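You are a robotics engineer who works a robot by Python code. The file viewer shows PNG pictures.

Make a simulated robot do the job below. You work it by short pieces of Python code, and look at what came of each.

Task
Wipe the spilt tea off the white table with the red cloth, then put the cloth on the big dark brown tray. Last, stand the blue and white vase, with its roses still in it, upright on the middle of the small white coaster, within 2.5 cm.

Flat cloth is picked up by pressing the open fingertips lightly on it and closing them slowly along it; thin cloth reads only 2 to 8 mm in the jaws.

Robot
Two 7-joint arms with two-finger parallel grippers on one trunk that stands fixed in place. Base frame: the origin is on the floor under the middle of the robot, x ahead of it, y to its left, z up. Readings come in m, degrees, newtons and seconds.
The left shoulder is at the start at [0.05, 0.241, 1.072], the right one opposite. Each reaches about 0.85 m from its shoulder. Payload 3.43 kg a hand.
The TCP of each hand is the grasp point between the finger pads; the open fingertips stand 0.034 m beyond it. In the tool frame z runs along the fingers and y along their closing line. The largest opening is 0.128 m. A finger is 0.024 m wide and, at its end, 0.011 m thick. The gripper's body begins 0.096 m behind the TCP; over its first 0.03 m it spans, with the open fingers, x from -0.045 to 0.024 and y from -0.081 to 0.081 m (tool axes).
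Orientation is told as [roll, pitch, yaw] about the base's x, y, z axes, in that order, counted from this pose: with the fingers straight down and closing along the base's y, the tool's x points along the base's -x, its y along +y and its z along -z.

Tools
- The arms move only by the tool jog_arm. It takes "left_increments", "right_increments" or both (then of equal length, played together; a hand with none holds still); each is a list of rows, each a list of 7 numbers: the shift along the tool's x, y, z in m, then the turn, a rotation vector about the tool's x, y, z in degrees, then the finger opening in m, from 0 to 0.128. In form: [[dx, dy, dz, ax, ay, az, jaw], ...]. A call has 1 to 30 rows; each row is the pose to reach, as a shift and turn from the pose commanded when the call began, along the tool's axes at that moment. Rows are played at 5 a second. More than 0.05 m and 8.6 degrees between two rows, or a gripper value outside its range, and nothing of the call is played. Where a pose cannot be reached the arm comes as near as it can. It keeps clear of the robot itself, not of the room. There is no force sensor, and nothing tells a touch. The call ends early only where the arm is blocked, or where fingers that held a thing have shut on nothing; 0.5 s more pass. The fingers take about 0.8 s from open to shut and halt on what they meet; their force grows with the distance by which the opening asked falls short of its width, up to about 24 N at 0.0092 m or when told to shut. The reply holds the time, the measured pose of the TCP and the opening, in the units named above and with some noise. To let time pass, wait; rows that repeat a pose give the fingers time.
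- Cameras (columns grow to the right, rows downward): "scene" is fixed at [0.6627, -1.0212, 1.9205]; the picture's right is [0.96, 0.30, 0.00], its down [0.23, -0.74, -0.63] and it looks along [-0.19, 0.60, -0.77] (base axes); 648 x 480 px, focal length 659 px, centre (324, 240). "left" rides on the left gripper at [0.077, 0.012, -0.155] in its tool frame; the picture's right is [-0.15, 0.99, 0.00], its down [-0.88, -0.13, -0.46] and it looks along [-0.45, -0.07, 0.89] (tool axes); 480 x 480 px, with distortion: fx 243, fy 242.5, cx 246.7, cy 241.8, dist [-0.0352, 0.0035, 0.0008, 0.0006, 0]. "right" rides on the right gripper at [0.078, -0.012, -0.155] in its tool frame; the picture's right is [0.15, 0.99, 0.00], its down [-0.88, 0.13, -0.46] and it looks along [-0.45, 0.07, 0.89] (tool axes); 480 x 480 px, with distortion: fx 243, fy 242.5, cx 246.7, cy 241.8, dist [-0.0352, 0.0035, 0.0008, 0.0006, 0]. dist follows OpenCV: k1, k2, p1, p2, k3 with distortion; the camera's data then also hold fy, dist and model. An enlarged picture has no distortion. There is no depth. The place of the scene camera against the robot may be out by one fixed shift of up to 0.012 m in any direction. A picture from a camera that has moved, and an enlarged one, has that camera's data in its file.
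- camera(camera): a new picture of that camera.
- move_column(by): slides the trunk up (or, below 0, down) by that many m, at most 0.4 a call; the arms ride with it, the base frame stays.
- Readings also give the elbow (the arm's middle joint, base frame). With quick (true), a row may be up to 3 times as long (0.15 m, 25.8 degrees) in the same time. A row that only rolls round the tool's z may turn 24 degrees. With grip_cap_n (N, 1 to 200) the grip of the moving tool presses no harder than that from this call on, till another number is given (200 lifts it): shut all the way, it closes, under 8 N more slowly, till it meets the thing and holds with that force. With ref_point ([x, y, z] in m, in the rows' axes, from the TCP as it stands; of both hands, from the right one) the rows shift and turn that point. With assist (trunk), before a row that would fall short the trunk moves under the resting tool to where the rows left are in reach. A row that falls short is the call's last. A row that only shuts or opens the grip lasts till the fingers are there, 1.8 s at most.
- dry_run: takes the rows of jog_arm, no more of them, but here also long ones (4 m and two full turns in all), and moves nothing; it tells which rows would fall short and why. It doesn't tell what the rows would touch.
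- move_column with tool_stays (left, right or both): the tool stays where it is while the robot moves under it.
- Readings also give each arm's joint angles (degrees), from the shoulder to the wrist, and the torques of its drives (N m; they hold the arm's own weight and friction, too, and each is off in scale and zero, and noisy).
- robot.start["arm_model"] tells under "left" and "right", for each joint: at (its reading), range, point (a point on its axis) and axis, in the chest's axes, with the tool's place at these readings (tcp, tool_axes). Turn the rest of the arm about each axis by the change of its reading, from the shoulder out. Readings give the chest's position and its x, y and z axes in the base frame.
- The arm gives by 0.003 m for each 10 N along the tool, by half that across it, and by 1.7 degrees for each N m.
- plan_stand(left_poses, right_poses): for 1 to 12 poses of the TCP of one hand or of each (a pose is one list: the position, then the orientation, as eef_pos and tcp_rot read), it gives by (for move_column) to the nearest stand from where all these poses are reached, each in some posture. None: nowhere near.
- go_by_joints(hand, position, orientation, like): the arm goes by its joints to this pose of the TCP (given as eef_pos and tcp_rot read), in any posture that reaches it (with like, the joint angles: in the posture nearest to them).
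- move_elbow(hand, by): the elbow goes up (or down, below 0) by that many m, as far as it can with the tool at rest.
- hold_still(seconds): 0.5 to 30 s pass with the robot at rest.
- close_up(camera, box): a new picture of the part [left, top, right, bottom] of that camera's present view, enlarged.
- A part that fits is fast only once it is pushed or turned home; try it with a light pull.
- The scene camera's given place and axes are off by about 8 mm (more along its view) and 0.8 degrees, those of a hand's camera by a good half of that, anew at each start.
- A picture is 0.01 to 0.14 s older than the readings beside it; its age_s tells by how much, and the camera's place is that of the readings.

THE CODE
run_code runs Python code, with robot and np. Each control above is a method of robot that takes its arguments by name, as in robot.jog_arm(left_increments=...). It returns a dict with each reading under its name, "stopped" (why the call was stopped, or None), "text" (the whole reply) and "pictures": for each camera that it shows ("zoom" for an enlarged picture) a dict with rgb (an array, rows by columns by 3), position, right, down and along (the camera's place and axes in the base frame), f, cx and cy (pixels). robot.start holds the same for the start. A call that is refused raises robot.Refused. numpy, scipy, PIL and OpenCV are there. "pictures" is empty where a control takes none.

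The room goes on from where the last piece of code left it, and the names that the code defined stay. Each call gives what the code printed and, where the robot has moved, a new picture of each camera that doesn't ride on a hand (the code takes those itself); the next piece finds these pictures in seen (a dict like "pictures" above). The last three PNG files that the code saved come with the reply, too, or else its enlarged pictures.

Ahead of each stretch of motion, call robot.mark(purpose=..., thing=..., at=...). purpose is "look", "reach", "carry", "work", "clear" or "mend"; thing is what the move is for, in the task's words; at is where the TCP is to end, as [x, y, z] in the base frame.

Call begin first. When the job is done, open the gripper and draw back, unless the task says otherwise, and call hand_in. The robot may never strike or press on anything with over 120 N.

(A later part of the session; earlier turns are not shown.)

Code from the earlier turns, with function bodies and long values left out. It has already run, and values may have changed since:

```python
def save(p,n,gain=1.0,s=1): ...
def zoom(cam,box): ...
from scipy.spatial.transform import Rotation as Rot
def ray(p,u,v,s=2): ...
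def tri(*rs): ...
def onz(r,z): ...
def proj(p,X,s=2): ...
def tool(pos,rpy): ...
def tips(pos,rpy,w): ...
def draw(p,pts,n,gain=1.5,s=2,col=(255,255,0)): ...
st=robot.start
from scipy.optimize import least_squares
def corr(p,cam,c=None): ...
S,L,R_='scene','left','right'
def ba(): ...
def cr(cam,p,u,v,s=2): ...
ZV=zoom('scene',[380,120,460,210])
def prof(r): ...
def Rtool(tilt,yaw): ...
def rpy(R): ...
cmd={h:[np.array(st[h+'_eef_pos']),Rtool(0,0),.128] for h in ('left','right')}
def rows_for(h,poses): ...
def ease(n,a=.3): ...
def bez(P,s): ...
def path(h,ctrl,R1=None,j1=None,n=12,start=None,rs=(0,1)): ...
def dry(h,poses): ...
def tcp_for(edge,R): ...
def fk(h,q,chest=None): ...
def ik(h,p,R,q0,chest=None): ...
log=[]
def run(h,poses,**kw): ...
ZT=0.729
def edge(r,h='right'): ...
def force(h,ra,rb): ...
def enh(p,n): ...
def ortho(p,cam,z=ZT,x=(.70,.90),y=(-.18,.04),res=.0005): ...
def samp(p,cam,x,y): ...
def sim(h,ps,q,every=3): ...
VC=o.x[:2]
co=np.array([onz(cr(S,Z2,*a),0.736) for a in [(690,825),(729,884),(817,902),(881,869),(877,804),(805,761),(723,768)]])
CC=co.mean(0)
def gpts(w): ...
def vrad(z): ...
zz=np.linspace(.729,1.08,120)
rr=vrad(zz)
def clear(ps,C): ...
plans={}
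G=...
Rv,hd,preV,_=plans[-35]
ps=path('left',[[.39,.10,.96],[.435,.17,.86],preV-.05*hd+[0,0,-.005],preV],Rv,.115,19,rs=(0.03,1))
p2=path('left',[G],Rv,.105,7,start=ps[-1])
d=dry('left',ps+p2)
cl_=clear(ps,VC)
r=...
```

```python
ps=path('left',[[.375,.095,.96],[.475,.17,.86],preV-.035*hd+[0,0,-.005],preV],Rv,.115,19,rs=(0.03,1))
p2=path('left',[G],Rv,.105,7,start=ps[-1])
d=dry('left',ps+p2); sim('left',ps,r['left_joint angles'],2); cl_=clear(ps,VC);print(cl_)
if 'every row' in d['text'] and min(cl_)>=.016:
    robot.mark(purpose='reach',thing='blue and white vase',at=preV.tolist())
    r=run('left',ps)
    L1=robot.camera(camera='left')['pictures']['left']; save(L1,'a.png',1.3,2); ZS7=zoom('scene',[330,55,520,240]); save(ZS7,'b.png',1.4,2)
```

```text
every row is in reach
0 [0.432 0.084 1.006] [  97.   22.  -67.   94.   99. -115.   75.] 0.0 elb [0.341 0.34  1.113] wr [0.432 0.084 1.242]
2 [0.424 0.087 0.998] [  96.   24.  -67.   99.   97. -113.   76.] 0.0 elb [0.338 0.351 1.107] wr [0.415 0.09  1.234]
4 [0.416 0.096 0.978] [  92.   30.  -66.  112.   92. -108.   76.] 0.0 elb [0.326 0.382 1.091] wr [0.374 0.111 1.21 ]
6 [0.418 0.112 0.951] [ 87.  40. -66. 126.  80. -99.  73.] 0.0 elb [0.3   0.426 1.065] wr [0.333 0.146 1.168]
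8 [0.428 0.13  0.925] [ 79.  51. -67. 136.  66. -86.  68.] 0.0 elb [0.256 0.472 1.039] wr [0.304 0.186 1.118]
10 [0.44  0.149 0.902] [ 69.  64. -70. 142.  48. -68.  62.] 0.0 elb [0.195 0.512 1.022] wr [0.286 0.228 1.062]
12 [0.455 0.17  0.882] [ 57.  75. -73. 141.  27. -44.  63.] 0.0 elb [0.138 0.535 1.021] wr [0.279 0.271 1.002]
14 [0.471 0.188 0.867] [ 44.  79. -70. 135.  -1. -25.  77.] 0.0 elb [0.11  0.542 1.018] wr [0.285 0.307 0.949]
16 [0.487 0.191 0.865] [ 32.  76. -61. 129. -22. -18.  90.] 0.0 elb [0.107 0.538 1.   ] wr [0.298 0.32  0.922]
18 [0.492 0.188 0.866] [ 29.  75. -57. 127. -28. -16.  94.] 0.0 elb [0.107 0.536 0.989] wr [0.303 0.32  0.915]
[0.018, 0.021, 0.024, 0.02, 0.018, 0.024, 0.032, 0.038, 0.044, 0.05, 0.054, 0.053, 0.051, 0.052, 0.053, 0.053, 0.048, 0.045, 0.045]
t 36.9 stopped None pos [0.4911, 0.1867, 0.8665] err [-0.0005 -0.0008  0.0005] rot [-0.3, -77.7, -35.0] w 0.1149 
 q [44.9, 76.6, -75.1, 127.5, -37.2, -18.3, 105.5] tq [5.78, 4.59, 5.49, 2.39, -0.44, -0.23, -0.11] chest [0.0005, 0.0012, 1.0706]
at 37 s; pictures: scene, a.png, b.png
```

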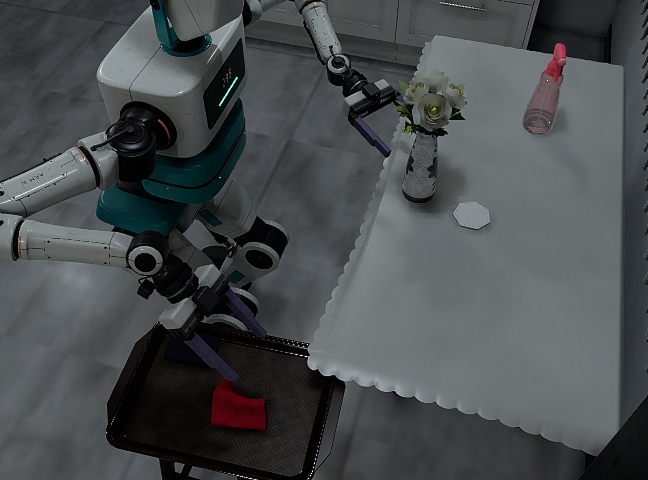

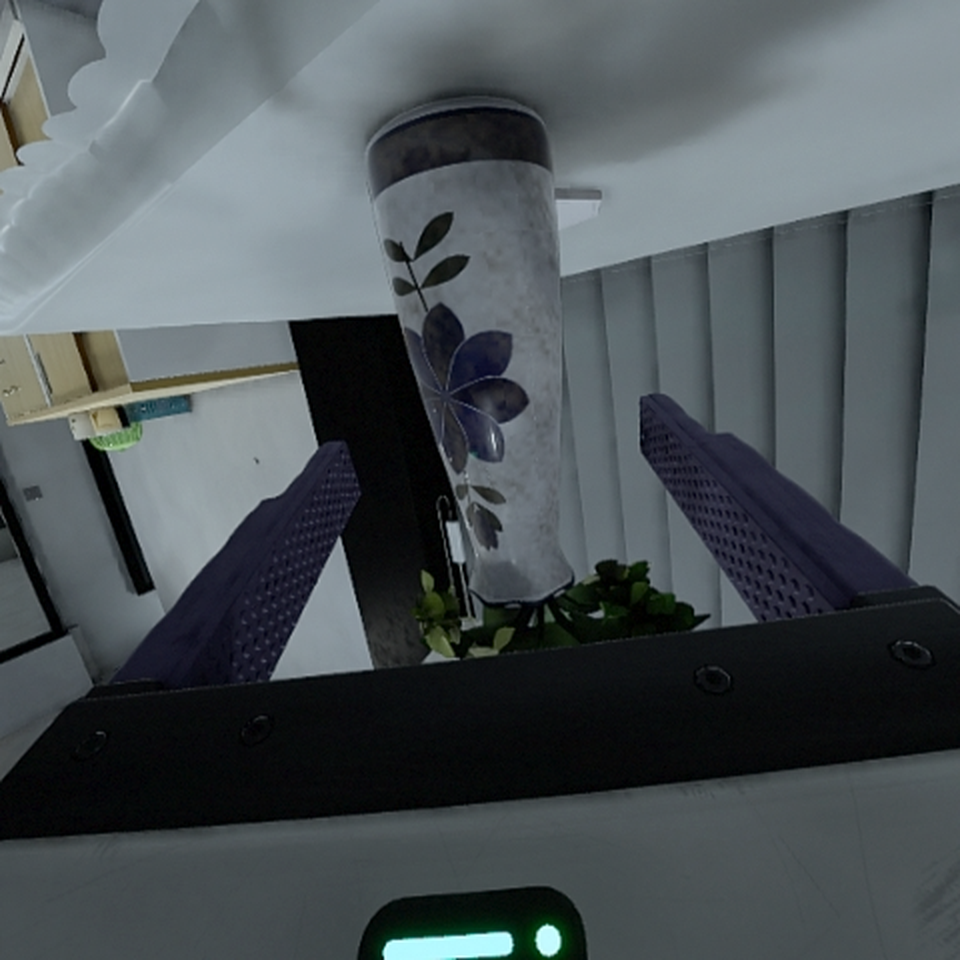

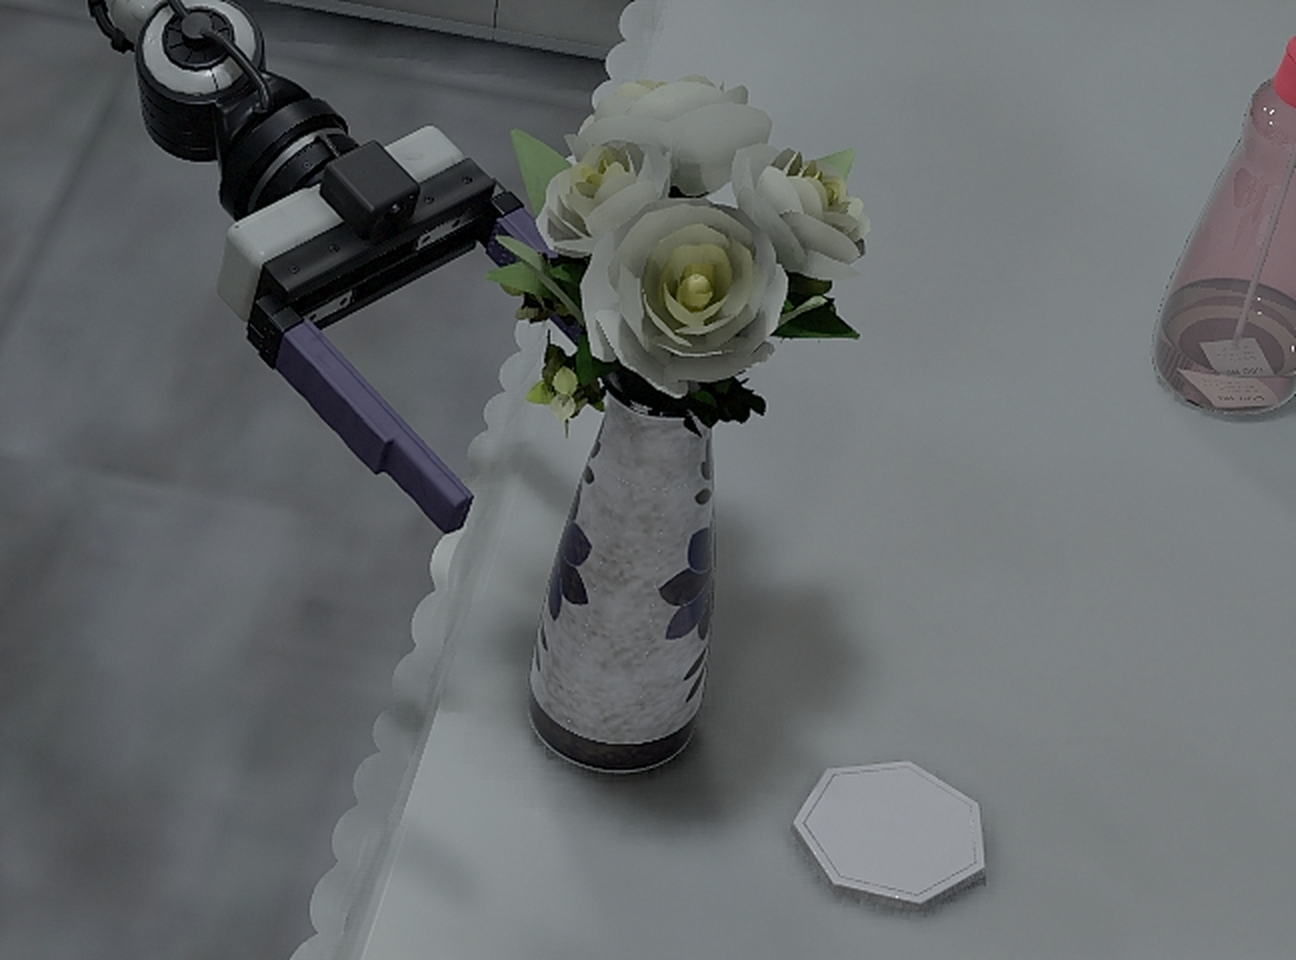

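```python
print([prof(cr(L,L1,*a)) for a in [(369,185),(392,290),(424,410),(458,500),(473,565)]])
print([prof(cr(L,L1,*a)) for a in [(553,160),(560,270),(562,390),(558,485),(561,550)]])
ZC=zoom('left',[265,80,315,130]);save(ZC,'a.png',1.3,2)
ZC2=zoom('scene',[440,190,505,240]);save(ZC2,'b.png',1.3,2)
print(proj(corr(ZC,L),co), proj(corr(ZC,L),co-[0,0,.007]))
print(proj(corr(ZC2,S),co), proj(corr(ZC2,S),co-[0,0,.007]))
```

```text
[(np.float64(0.746), -0.0428), (np.float64(0.79), -0.0414), (np.float64(0.847), -0.037), (np.float64(0.895), -0.0285), (np.float64(0.932), -0.0267)]
[(np.float64(0.748), 0.0392), (np.float64(0.793), 0.0368), (np.float64(0.848), 0.0314), (np.float64(0.895), 0.0239), (np.float64(0.932), 0.0213)]
[[-303.9614  499.838 ]
 [-446.3982  659.0938]
 [-153.9302  706.4474]
 [ 282.5899  643.0875]
 [ 682.4449  488.7071]
 [ 702.9188  342.5416]
 [ 257.8226  332.3402]] [[-318.858   389.9877]
 [-460.4887  561.4347]
 [-165.5188  616.7105]
 [ 273.1257  553.5016]
 [ 674.2374  390.8051]
 [ 693.8326  231.9125]
 [ 245.4654  214.9048]]
[[274.7942 459.9875]
 [419.0814 678.2628]
 [744.6574 744.85  ]
 [981.4417 622.7575]
 [966.6449 382.2819]
 [700.2657 223.2032]
 [396.8876 249.1065]] [[266.1657 497.1144]
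 [409.831  715.1837]
 [734.2447 781.699 ]
 [970.3041 659.7228]
 [955.7356 419.4643]
 [690.3597 260.5191]
 [387.9748 286.4075]]
at 37 s; pictures: a.png, b.png
```

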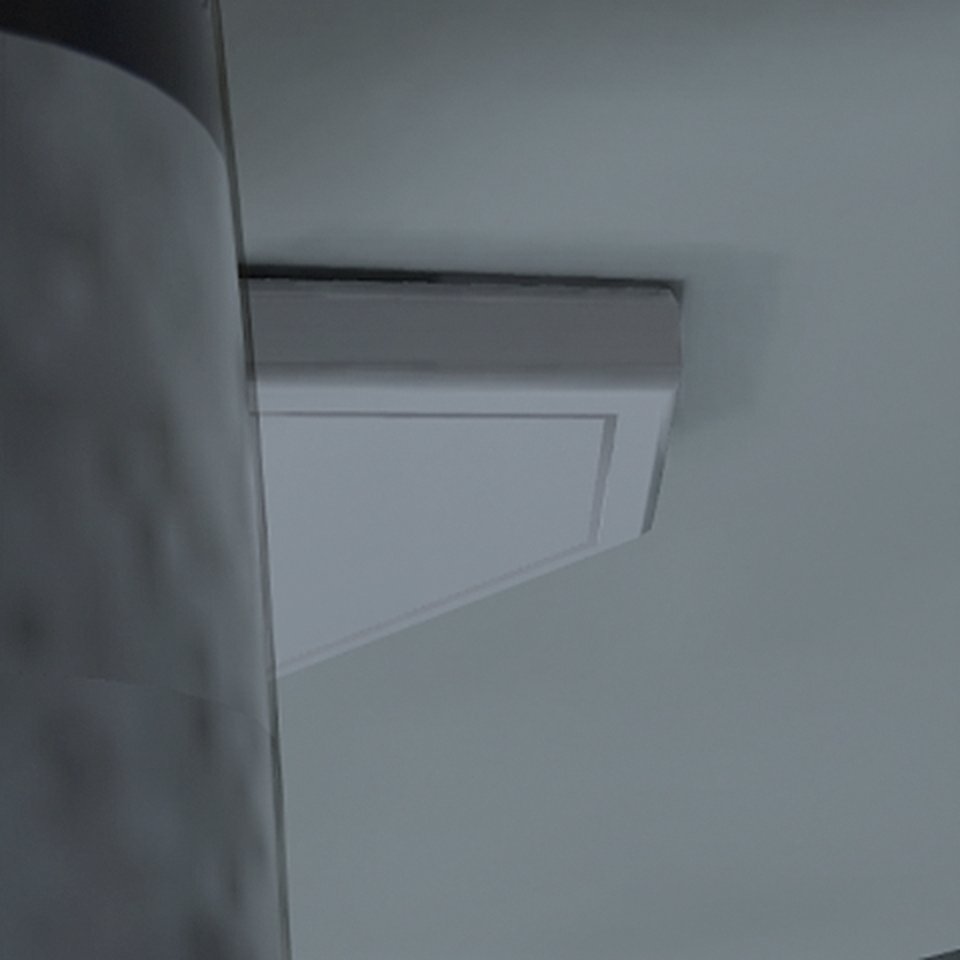

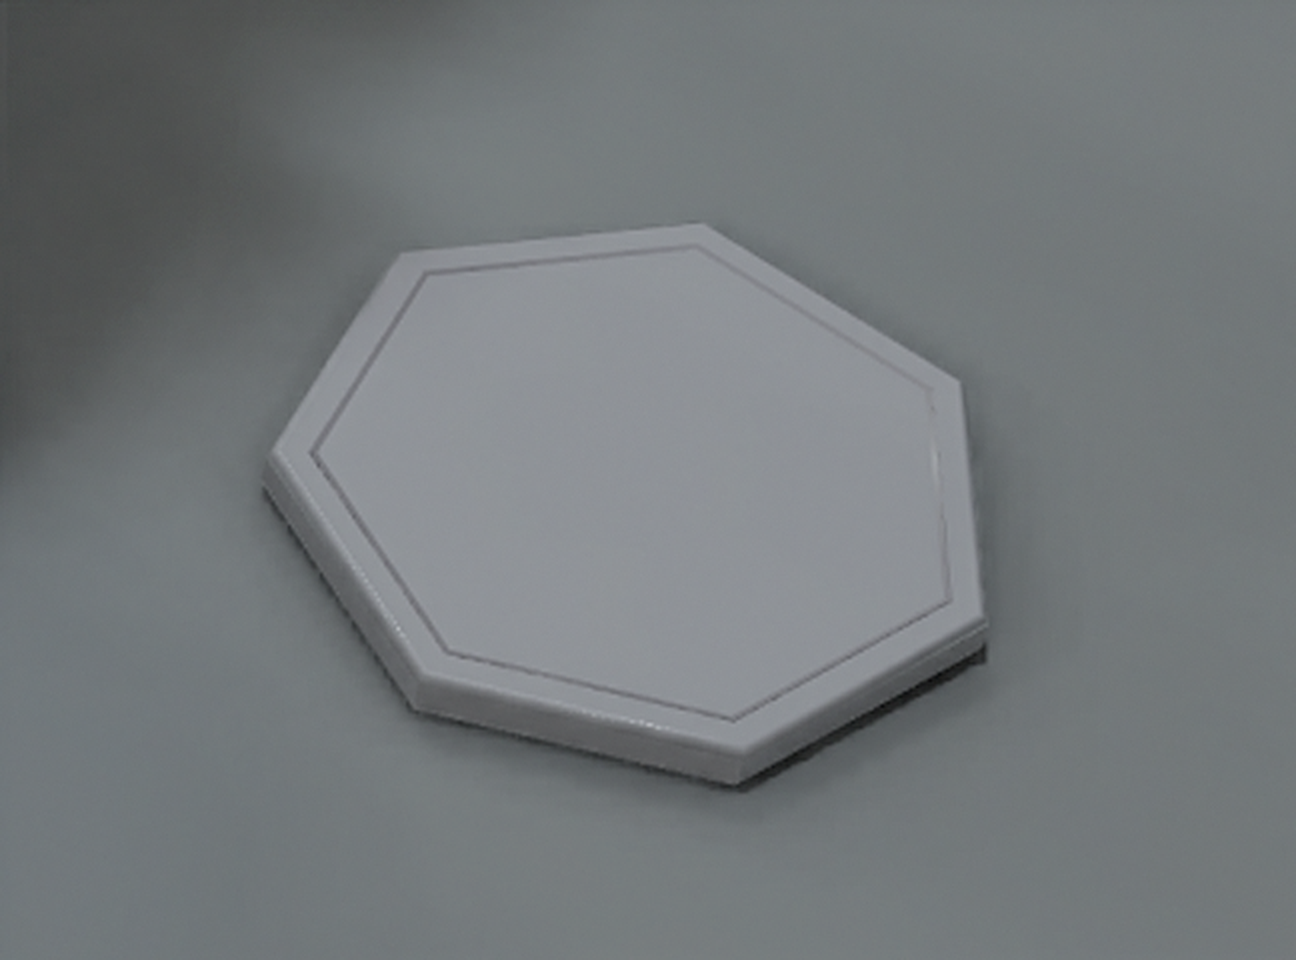

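```python
G=np.r_[VC,.866]-.001*Rv[:,1]
ps=path('left',[G],Rv,.092,7)+[[G,Rv,w] for w in (.082,.073,.066,.060,.053,.04)]
robot.mark(purpose='reach',thing='blue and white vase',at=G.tolist())
r=run('left',ps); rgrip=r
L2=robot.camera(camera='left')['pictures']['left']; save(L2,'a.png',1.3,2); ZS8=zoom('scene',[330,55,520,240]); save(ZS8,'b.png',1.4,2)
```

```text
t 40.4 stopped None pos [0.5591, 0.14, 0.8653] err [-0.0016  0.002  -0.0007] rot [-0.4, -77.9, -34.8] w 0.0629 
 q [59.3, 61.4, -84.4, 115.9, -21.8, -20.8, 93.8] tq [8.81, 2.67, 6.19, 2.17, -0.4, 0.1, -0.15] chest [0.0005, 0.0012, 1.0705]
at 40 s; pictures: scene, a.png, b.png
```

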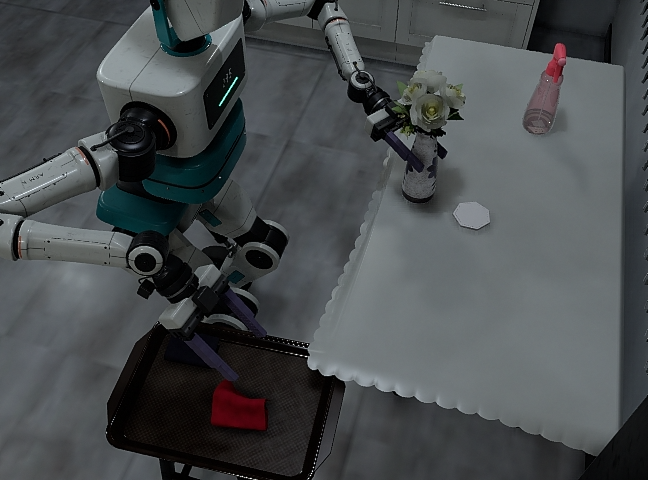

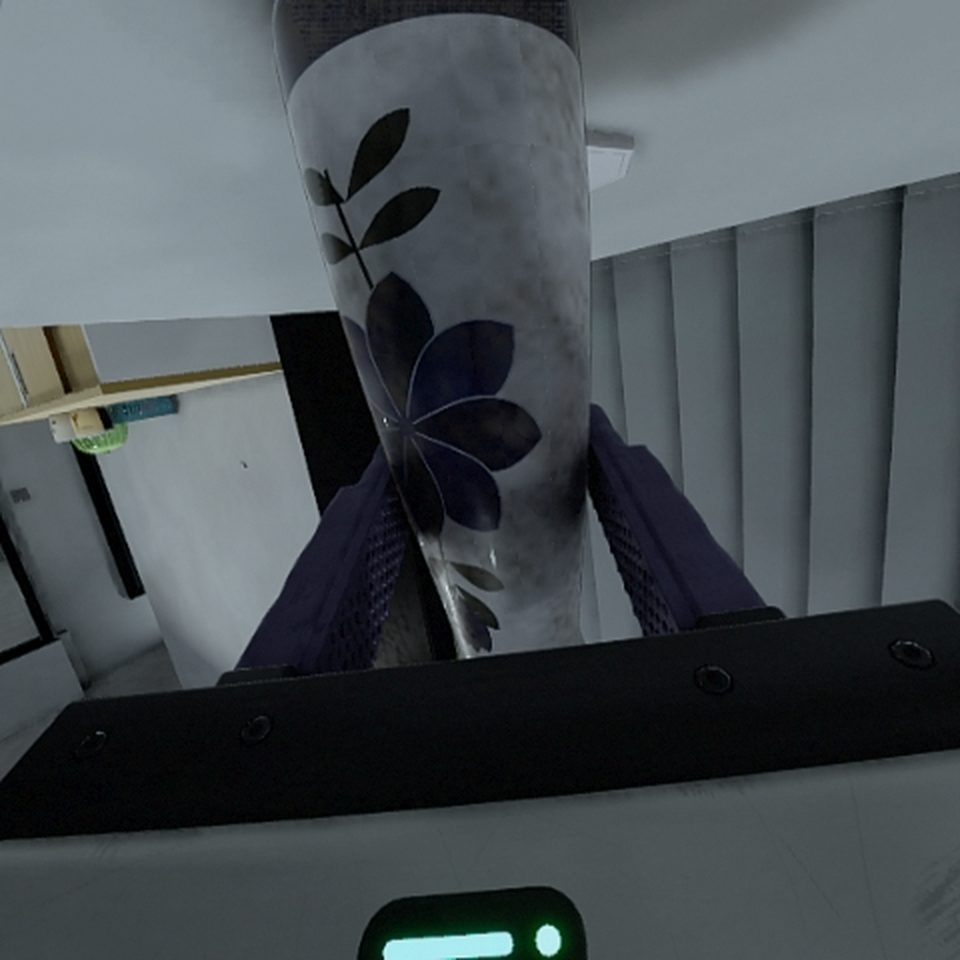

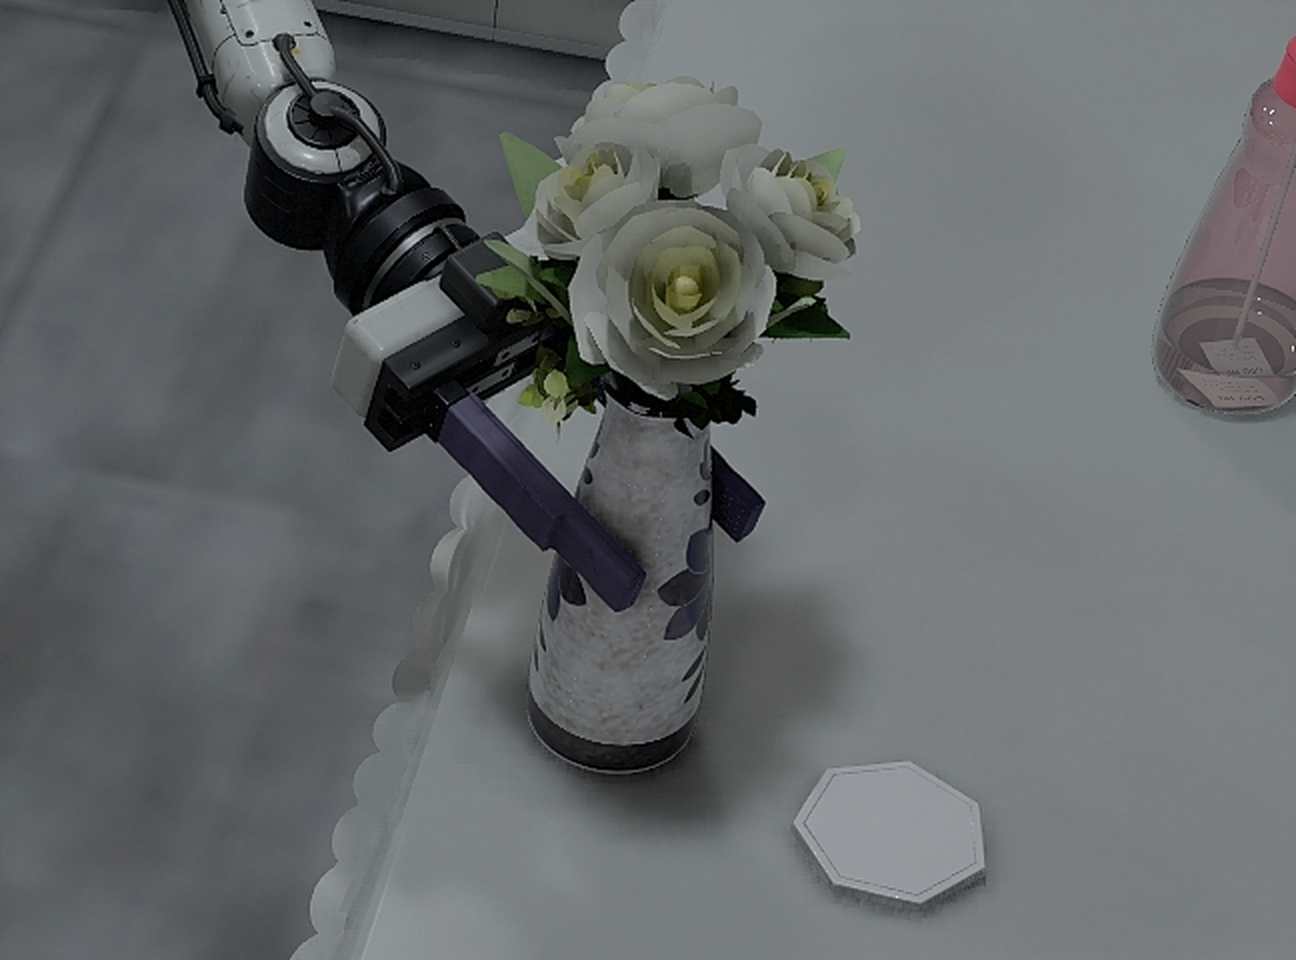

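```python
PL=G+np.r_[CC[:2]-VC,.007]+[.001,0,0]
hov=PL+[0,0,.014]
ps=path('left',[G+[0,0,.055],hov+[0,0,.035],hov],Rv,.04,16)
robot.mark(purpose='carry',thing='blue and white vase',at=PL.tolist())
r=run('left',ps); rhov=r
L3=robot.camera(camera='left')['pictures']['left']; save(L3,'a.png',1.3,2); ZS9=zoom('scene',[380,60,570,245]); save(ZS9,'b.png',1.4,2)
```

```text
t 42.3 stopped stopped in row 8 (left hand): the held thing left the tool; the commanded pose is now the measured one pos [0.6189, 0.1231, 0.9075] err [-0.0826  0.0251  0.0205] rot [-0.8, -77.9, -34.3] w 0.0493 
 q [74.6, 54.2, -91.6, 106.5, -7.1, -18.2, 88.2] tq [12.27, 1.36, 7.48, 1.61, -0.48, 0.24, -0.06] chest [0.0007, 0.0012, 1.0706]
time_s: 42.3
left_eef_pos: [0.6189, 0.1231, 0.9075]
left_tcp_rot: [-0.8, -77.9, -34.3]
left_width: 0.0493
left_joint angles: [74.6, 54.2, -91.6, 106.5, -7.1, -18.2, 88.2]
left_joint torques: [12.27, 1.36, 7.48, 1.61, -0.48, 0.24, -0.06]
left_elbow: [0.2408, 0.4816, 1.0183]
right_eef_pos: [0.3337, -0.4703, 0.8751]
right_tcp_rot: [0.0, -40.0, -9.9]
right_width: 0.0901
right_joint angles: [77.4, 124.5, -86.4, 140.7, -114.3, 45.9, -142.2]
right_joint torques: [0.02, 3.54, 5.24, 0.62, -0.17, -0.37, 0.12]
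right_elbow: [-0.105, -0.5092, 1.1086]
left joints allow a turn about the tool's z of: [320.0, -220.0]
trunk travel left (down, up): [-0.243, 0.158]
chest position: [0.0007, 0.0012, 1.0706]
chest axes: [[1.0, 0.0, -0.0003], [0.0, 1.0, 0.0], [0.0003, 0.0, 1.0]]
stopped in row 8 (left hand): the held thing left the tool; the commanded pose is now the measured one
at 42 s; pictures: scene, a.png, b.png
```

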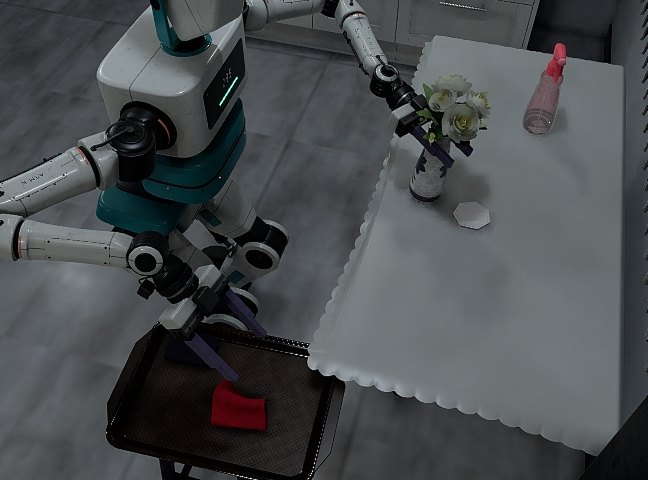

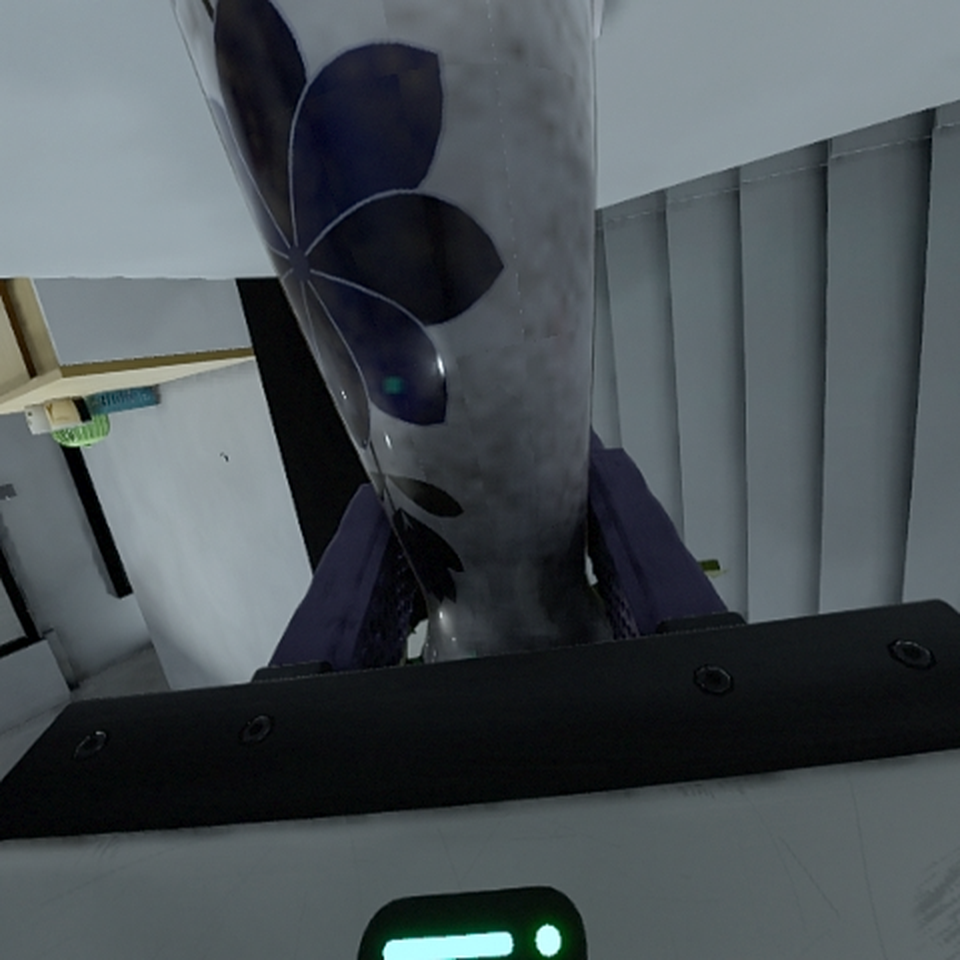

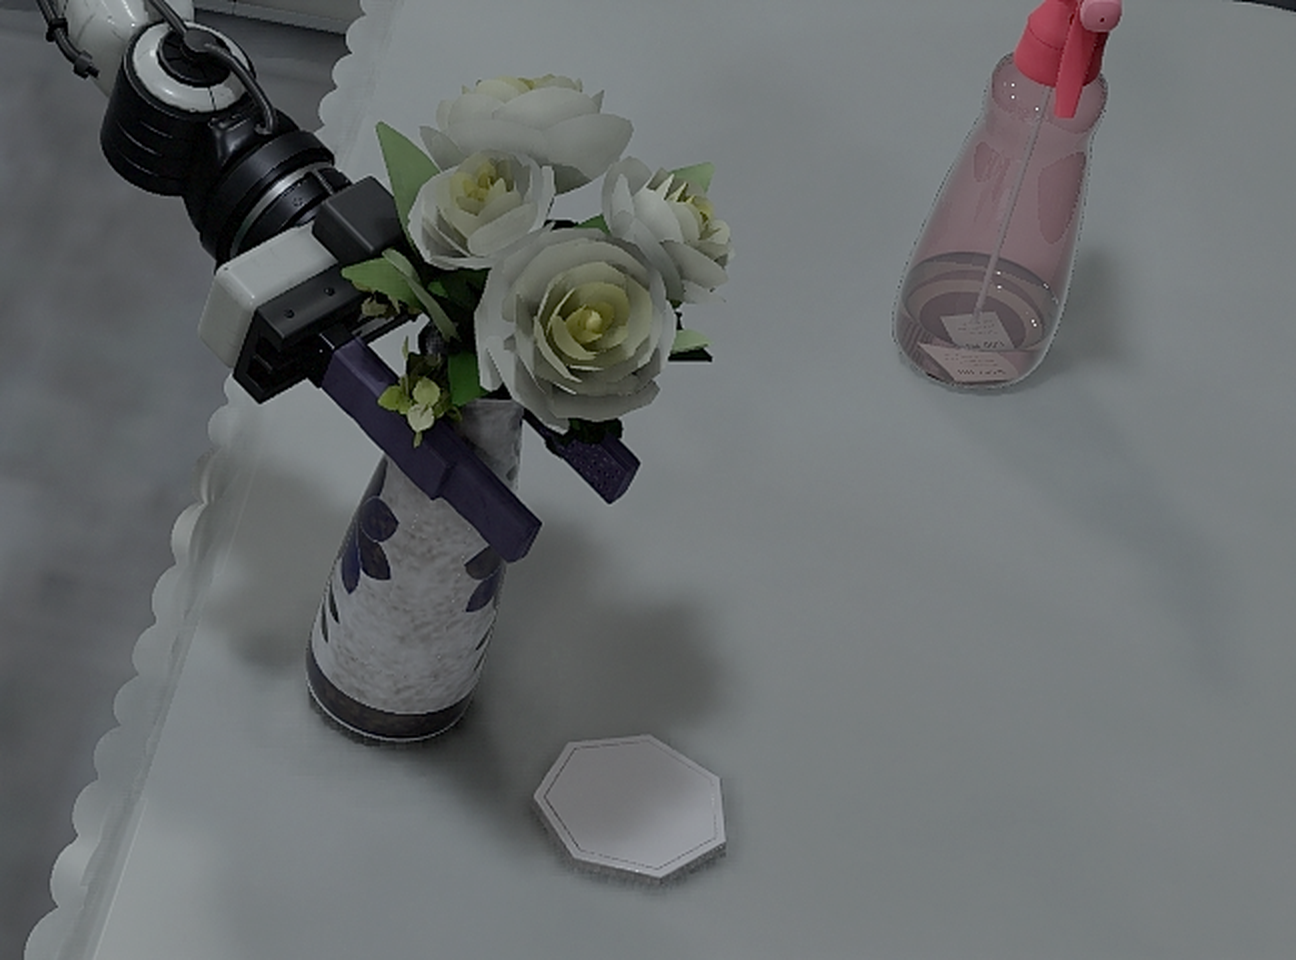

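```python
rstop=r
cmd['left']=[*tool(r['left_eef_pos'],r['left_tcp_rot']),.04]
ZS10=zoom('scene',[385,110,485,210]); save(ZS10,'a.png',1.6,2)
ZL10=zoom('left',[160,200,340,340]); save(ZL10,'b.png',1.8,2)
im=L1['rgb'][230:340,200:360]; save(im,'c.png',1.6,7)
```

```text
at 42 s; pictures: a.png, b.png, c.png
```

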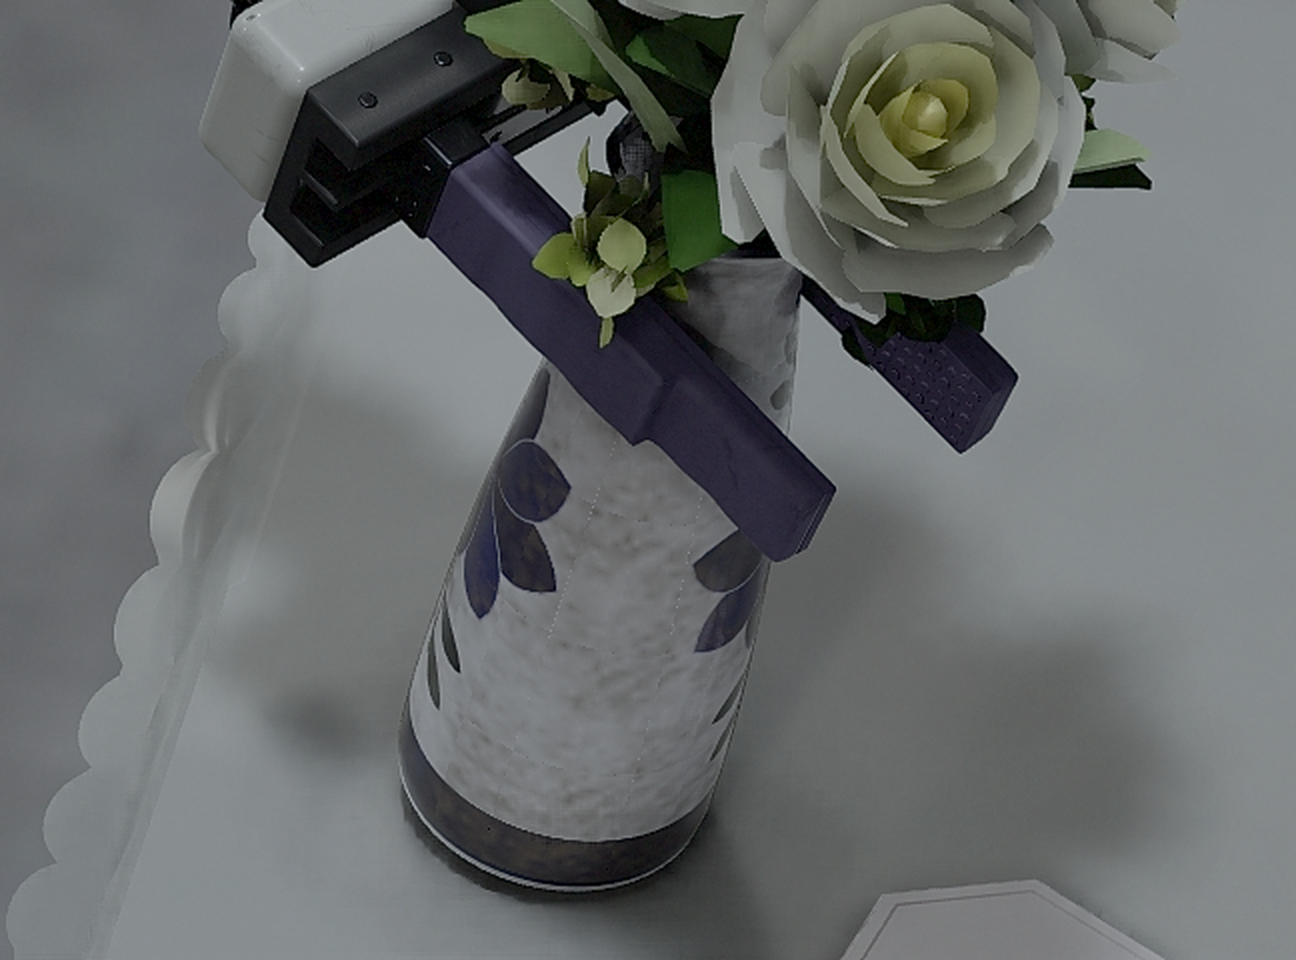

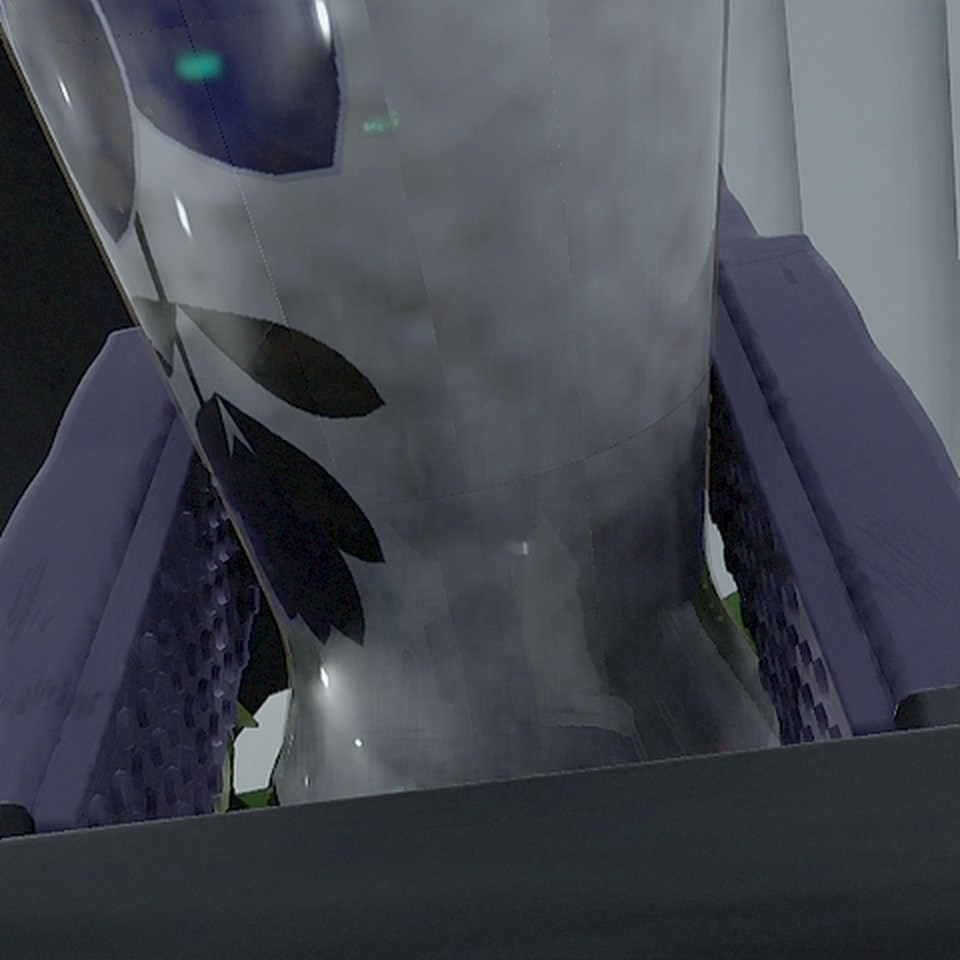

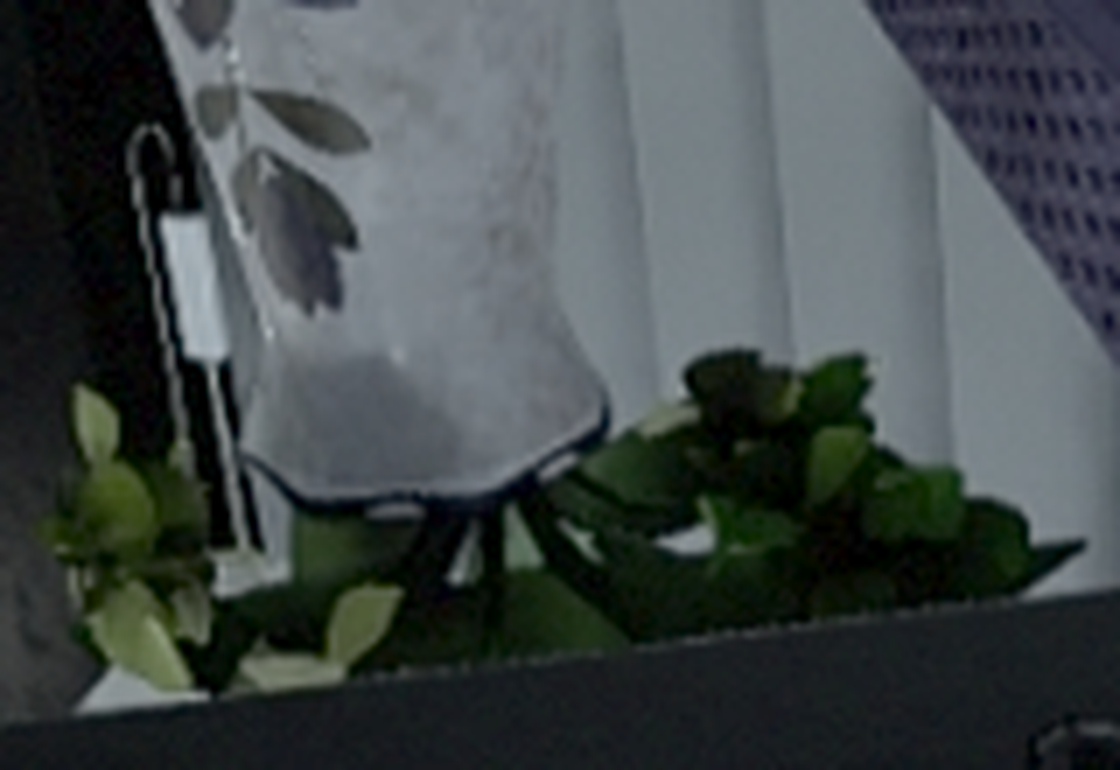

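```python
c7=lambda u,v:(2*(200+u/7),2*(230+v/7))
print([prof(cr(L,L1,*c7(*a))) for a in [(150,0),(195,160),(225,290),(240,370),(240,450)]])
print([prof(cr(L,L1,*c7(*a))) for a in [(565,0),(555,150),(555,280),(575,340),(607,400)]])
PZ=np.array([.729,.742,.785,.83,.85,.87,.895,.915,.925,.935,.945])-ZT; PR=np.array([.038,.041,.0395,.0357,.0338,.0308,.026,.0232,.0228,.0245,.028])
def hit(r_,C):
    o,d=r_; t=np.arange(0.02,2,.0002); X=o+t[:,None]*d
    ins=(np.hypot(*(X[:,:2]-C).T)<np.interp(X[:,2]-ZT,PZ,PR))&(X[:,2]<.945)&(X[:,2]>ZT)
    return X[np.argmax(ins)]-np.r_[C,ZT] if ins.any() else None
VCl=VC-.0023*Rv[:2,1]
FT={k:hit(cr(L,L1,*a),VCl) for k,a in dict(c=(445,396),A=(512,333),B=(528,400),C=(503,460),l=(506,502),lo=(440,302),l1=(453,212),l2=(469,256)).items()}
FT.update({k:hit(cr(S,ZV,*a),VC) for k,a in dict(D=(509,583),E=(577,547),F=(585,429),G=(725,519),H=(738,619)).items()})
print(FT)
def vfit(obs,sil=(),base=(),x0=None):
    def res(x):
        R=Rot.from_rotvec(x[3:]).as_matrix();o_=[]
        for cam,p,k,u,v in obs:
            o,d=cr(cam,p,u,v);o_+=list(np.cross(x[:3]+R@FT[k]-o,d))
        for cam,p,u,v in sil:
            o,d=cr(cam,p,u,v);o=R.T@(o-x[:3]);d=R.T@d;t=-(o[:2]@d[:2])/(d[:2]@d[:2]);P=o+t*d
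            o_.append(np.hypot(*P[:2])-np.interp(P[2],PZ,PR))
        for cam,p,u,v in base:
            o,d=cr(cam,p,u,v);P=onz((R.T@(o-x[:3]),R.T@d),.002);o_.append(np.hypot(*P[:2])-.039)
        return np.array(o_)*1000
    o=least_squares(res,np.r_[VC,ZT,0,0,0] if x0 is None else x0,x_scale=.01)
    R=Rot.from_rotvec(o.x[3:]).as_matrix();ax=R[:,2];tl=np.arccos(ax[2])
    print('base',o.x[:3],'axis',ax,'tilt',np.degrees(tl).round(1),'dir',np.degrees(np.arctan2(ax[1],ax[0])).round(),'spin',np.degrees(o.x[5]).round(1),'lowest',(o.x[2]-.036*np.sin(tl)).round(4),'rms',np.sqrt(np.mean(o.fun**2)).round(2))
    return o.x[:3],R
B3,RV3=vfit([(L,L3,'c',299,266),(L,L3,'A',440,50),(L,L3,'B',504,266),(L,L3,'C',445,422),(L,L3,'l',463,511),(S,ZS10,'D',481,618),(S,ZS10,'E',555,591),(S,ZS10,'F',571,488),(S,ZS10,'G',693,566),(S,ZS10,'H',696,651)],
 [(S,ZS10,402,720),(S,ZS10,455,552),(S,ZS10,542,362),(S,ZS10,720,780),(S,ZS10,765,600),(S,ZS10,795,380),(L,L3,175,20),(L,L3,275,270),(L,L3,372,485),(L,L3,597,100),(L,L3,593,380)],
 [(S,ZS10,420,828),(S,ZS10,480,872),(S,ZS10,570,891),(S,ZS10,650,877),(S,ZS10,693,848)])
t,Rc=cmd['left'][:2]
for h in (0,.1,.17,.18,.19,.2,.216): print(h,B3+RV3[:,2]*h,Rc.T@(B3+RV3[:,2]*h-t))
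# gravity model from free readings
def greg(h,q):
    p,R,P,A=fk(h,q,[0,0,0]); g=np.array([0,0,9.81]); cols=[]
    for X,n in ((P[3],3),(P[5],5),(p,7),(p+R[:,0]*.1,7)):
        c_=np.cross(A,X-P)@g; c_[n:]=0; cols.append(c_)
    return np.array(cols).T
free=[('left',st),('right',st),('right',log[0]),('right',log[6]),('right',log[7]),('left',log[8]),('left',log[7])]
Ag=np.vstack([greg(h,x[h+'_joint angles']) for h,x in free]);bg=np.concatenate([x[h+'_joint torques'] for h,x in free])
mg=np.linalg.lstsq(Ag,bg,rcond=None)[0];print(mg,(Ag@mg-bg).reshape(-1,7).round(2))
def load(x,h='left'):
    q=x[h+'_joint angles'];dt=np.array(x[h+'_joint torques'])-greg(h,q)@mg;p,R,P,A=fk(h,q);J=np.cross(A,p-P)
    return (-np.linalg.lstsq(J,dt,rcond=None)[0]).round(1),dt.round(2)
print(load(log[8]),load(rgrip),load(rstop))
```

```text
[(np.float64(0.873), -0.0324), (np.float64(0.898), -0.0301), (np.float64(0.919), -0.0292), (np.float64(0.932), -0.0291), (np.float64(0.945), -0.0313)]
[(np.float64(0.882), 0.0271), (np.float64(0.905), 0.0231), (np.float64(0.926), 0.0207), (np.float64(0.936), 0.0226), (np.float64(0.946), 0.0263)]
{'c': array([-0.0347,  0.    ,  0.1112]), 'A': array([-0.0208,  0.0301,  0.0895]), 'B': array([-0.0157,  0.0302,  0.1181]), 'C': array([-0.0242,  0.0183,  0.1429]), 'l': array([-0.0218,  0.0146,  0.1639]), 'lo': array([-0.0371,  0.0084,  0.0731]), 'l1': array([-0.0344,  0.0201,  0.0421]), 'l2': array([-0.0319,  0.0226,  0.0585]), 'D': array([-0.0311, -0.0215,  0.0761]), 'E': array([-0.0162, -0.0316,  0.1011]), 'F': array([-0.0189, -0.0262,  0.131 ]), 'G': array([ 0.0145, -0.0308,  0.1175]), 'H': array([ 0.021 , -0.0301,  0.0881])}
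base [0.5769 0.1439 0.7336] axis [ 0.0807 -0.0146  0.9966] tilt 4.7 dir -10.0 spin 6.2 lowest 0.7306 rms 0.56
0 [0.5769 0.1439 0.7336] [ 0.1798 -0.0066 -0.0088]
0.1 [0.585  0.1424 0.8333] [ 0.0807 -0.0035 -0.0224]
0.17 [0.5906 0.1414 0.903 ] [ 0.0114 -0.0013 -0.032 ]
0.18 [0.5914 0.1412 0.913 ] [ 0.0015 -0.001  -0.0333]
0.19 [0.5922 0.1411 0.923 ] [-0.0084 -0.0006 -0.0347]
0.2 [0.593  0.141  0.9329] [-0.0183 -0.0003 -0.0361]
0.216 [0.5943 0.1407 0.9489] [-0.0341  0.0002 -0.0382]
[1.9833 1.5714 0.2391 0.0799] [[ 0.09  0.47  0.21  0.29  0.05 -0.16  0.14]
 [-0.69 -0.81  0.06 -0.63 -0.02 -0.05 -0.18]
 [-0.9  -0.83 -0.13 -0.49  0.05  0.24 -0.2 ]
 [ 0.27 -1.67  1.4   0.04 -0.13 -0.29 -0.29]
 [-0.73 -1.62  0.09 -0.77  0.16  0.24 -0.21]
 [ 0.79  0.25 -0.22  0.11  0.23  0.04  0.11]
 [ 0.35  0.15  0.19  0.21  0.05 -0.16  0.13]]
(array([-0.6,  0.5,  0.8]), array([-0.79, -0.25,  0.22, -0.11, -0.23, -0.04, -0.11])) (array([0.1, 0. , 0.3]), array([-0.5 , -0.02,  0.18, -0.06, -0.15,  0.14, -0.15])) (array([ 1.3, -0.6, -2. ]), array([ 0.94,  0.16,  0.84,  0.36, -0.26,  0.22, -0.06]))
at 42 s; pictures: none, as the robot has not moved
```

```python
t,Rc=cmd['left'][:2]
u=t+[-.0145,.0026,-.003]
ps=path('left',[u],Rc,.04,5)+[[u,Rc,w] for w in (.052,.058,.068)]
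ub=u-.03*hd
ps+=path('left',[ub],Rc,.072,5,start=ps[-1])
robot.mark(purpose='mend',thing='blue and white vase',at=ub.tolist())
r=run('left',ps); rfreeL=r; print(load(r))
L4=robot.camera(camera='left')['pictures']['left']; save(L4,'a.png',1.4,2); ZS11=zoom('scene',[385,110,485,210]); save(ZS11,'b.png',1.6,2); ZS12=zoom('scene',[330,55,520,240]); save(ZS12,'c.png',1.4,2)
```

```text
t 46.0 stopped None pos [0.5792, 0.1436, 0.9057] err [-0.0006  0.0007  0.0012] rot [-0.4, -77.9, -34.7] w 0.0718 
 q [70.4, 61.5, -89.2, 114.9, -9.9, -19.5, 88.4] tq [9.49, 1.56, 6.56, 1.27, -0.36, 0.24, -0.16] chest [0.0004, 0.0012, 1.0705]
(array([-1.1,  0.7,  0.6]), array([-0.45, -0.23,  0.23, -0.26, -0.12,  0.22, -0.16]))
at 46 s; pictures: scene, a.png, b.png, c.png
```

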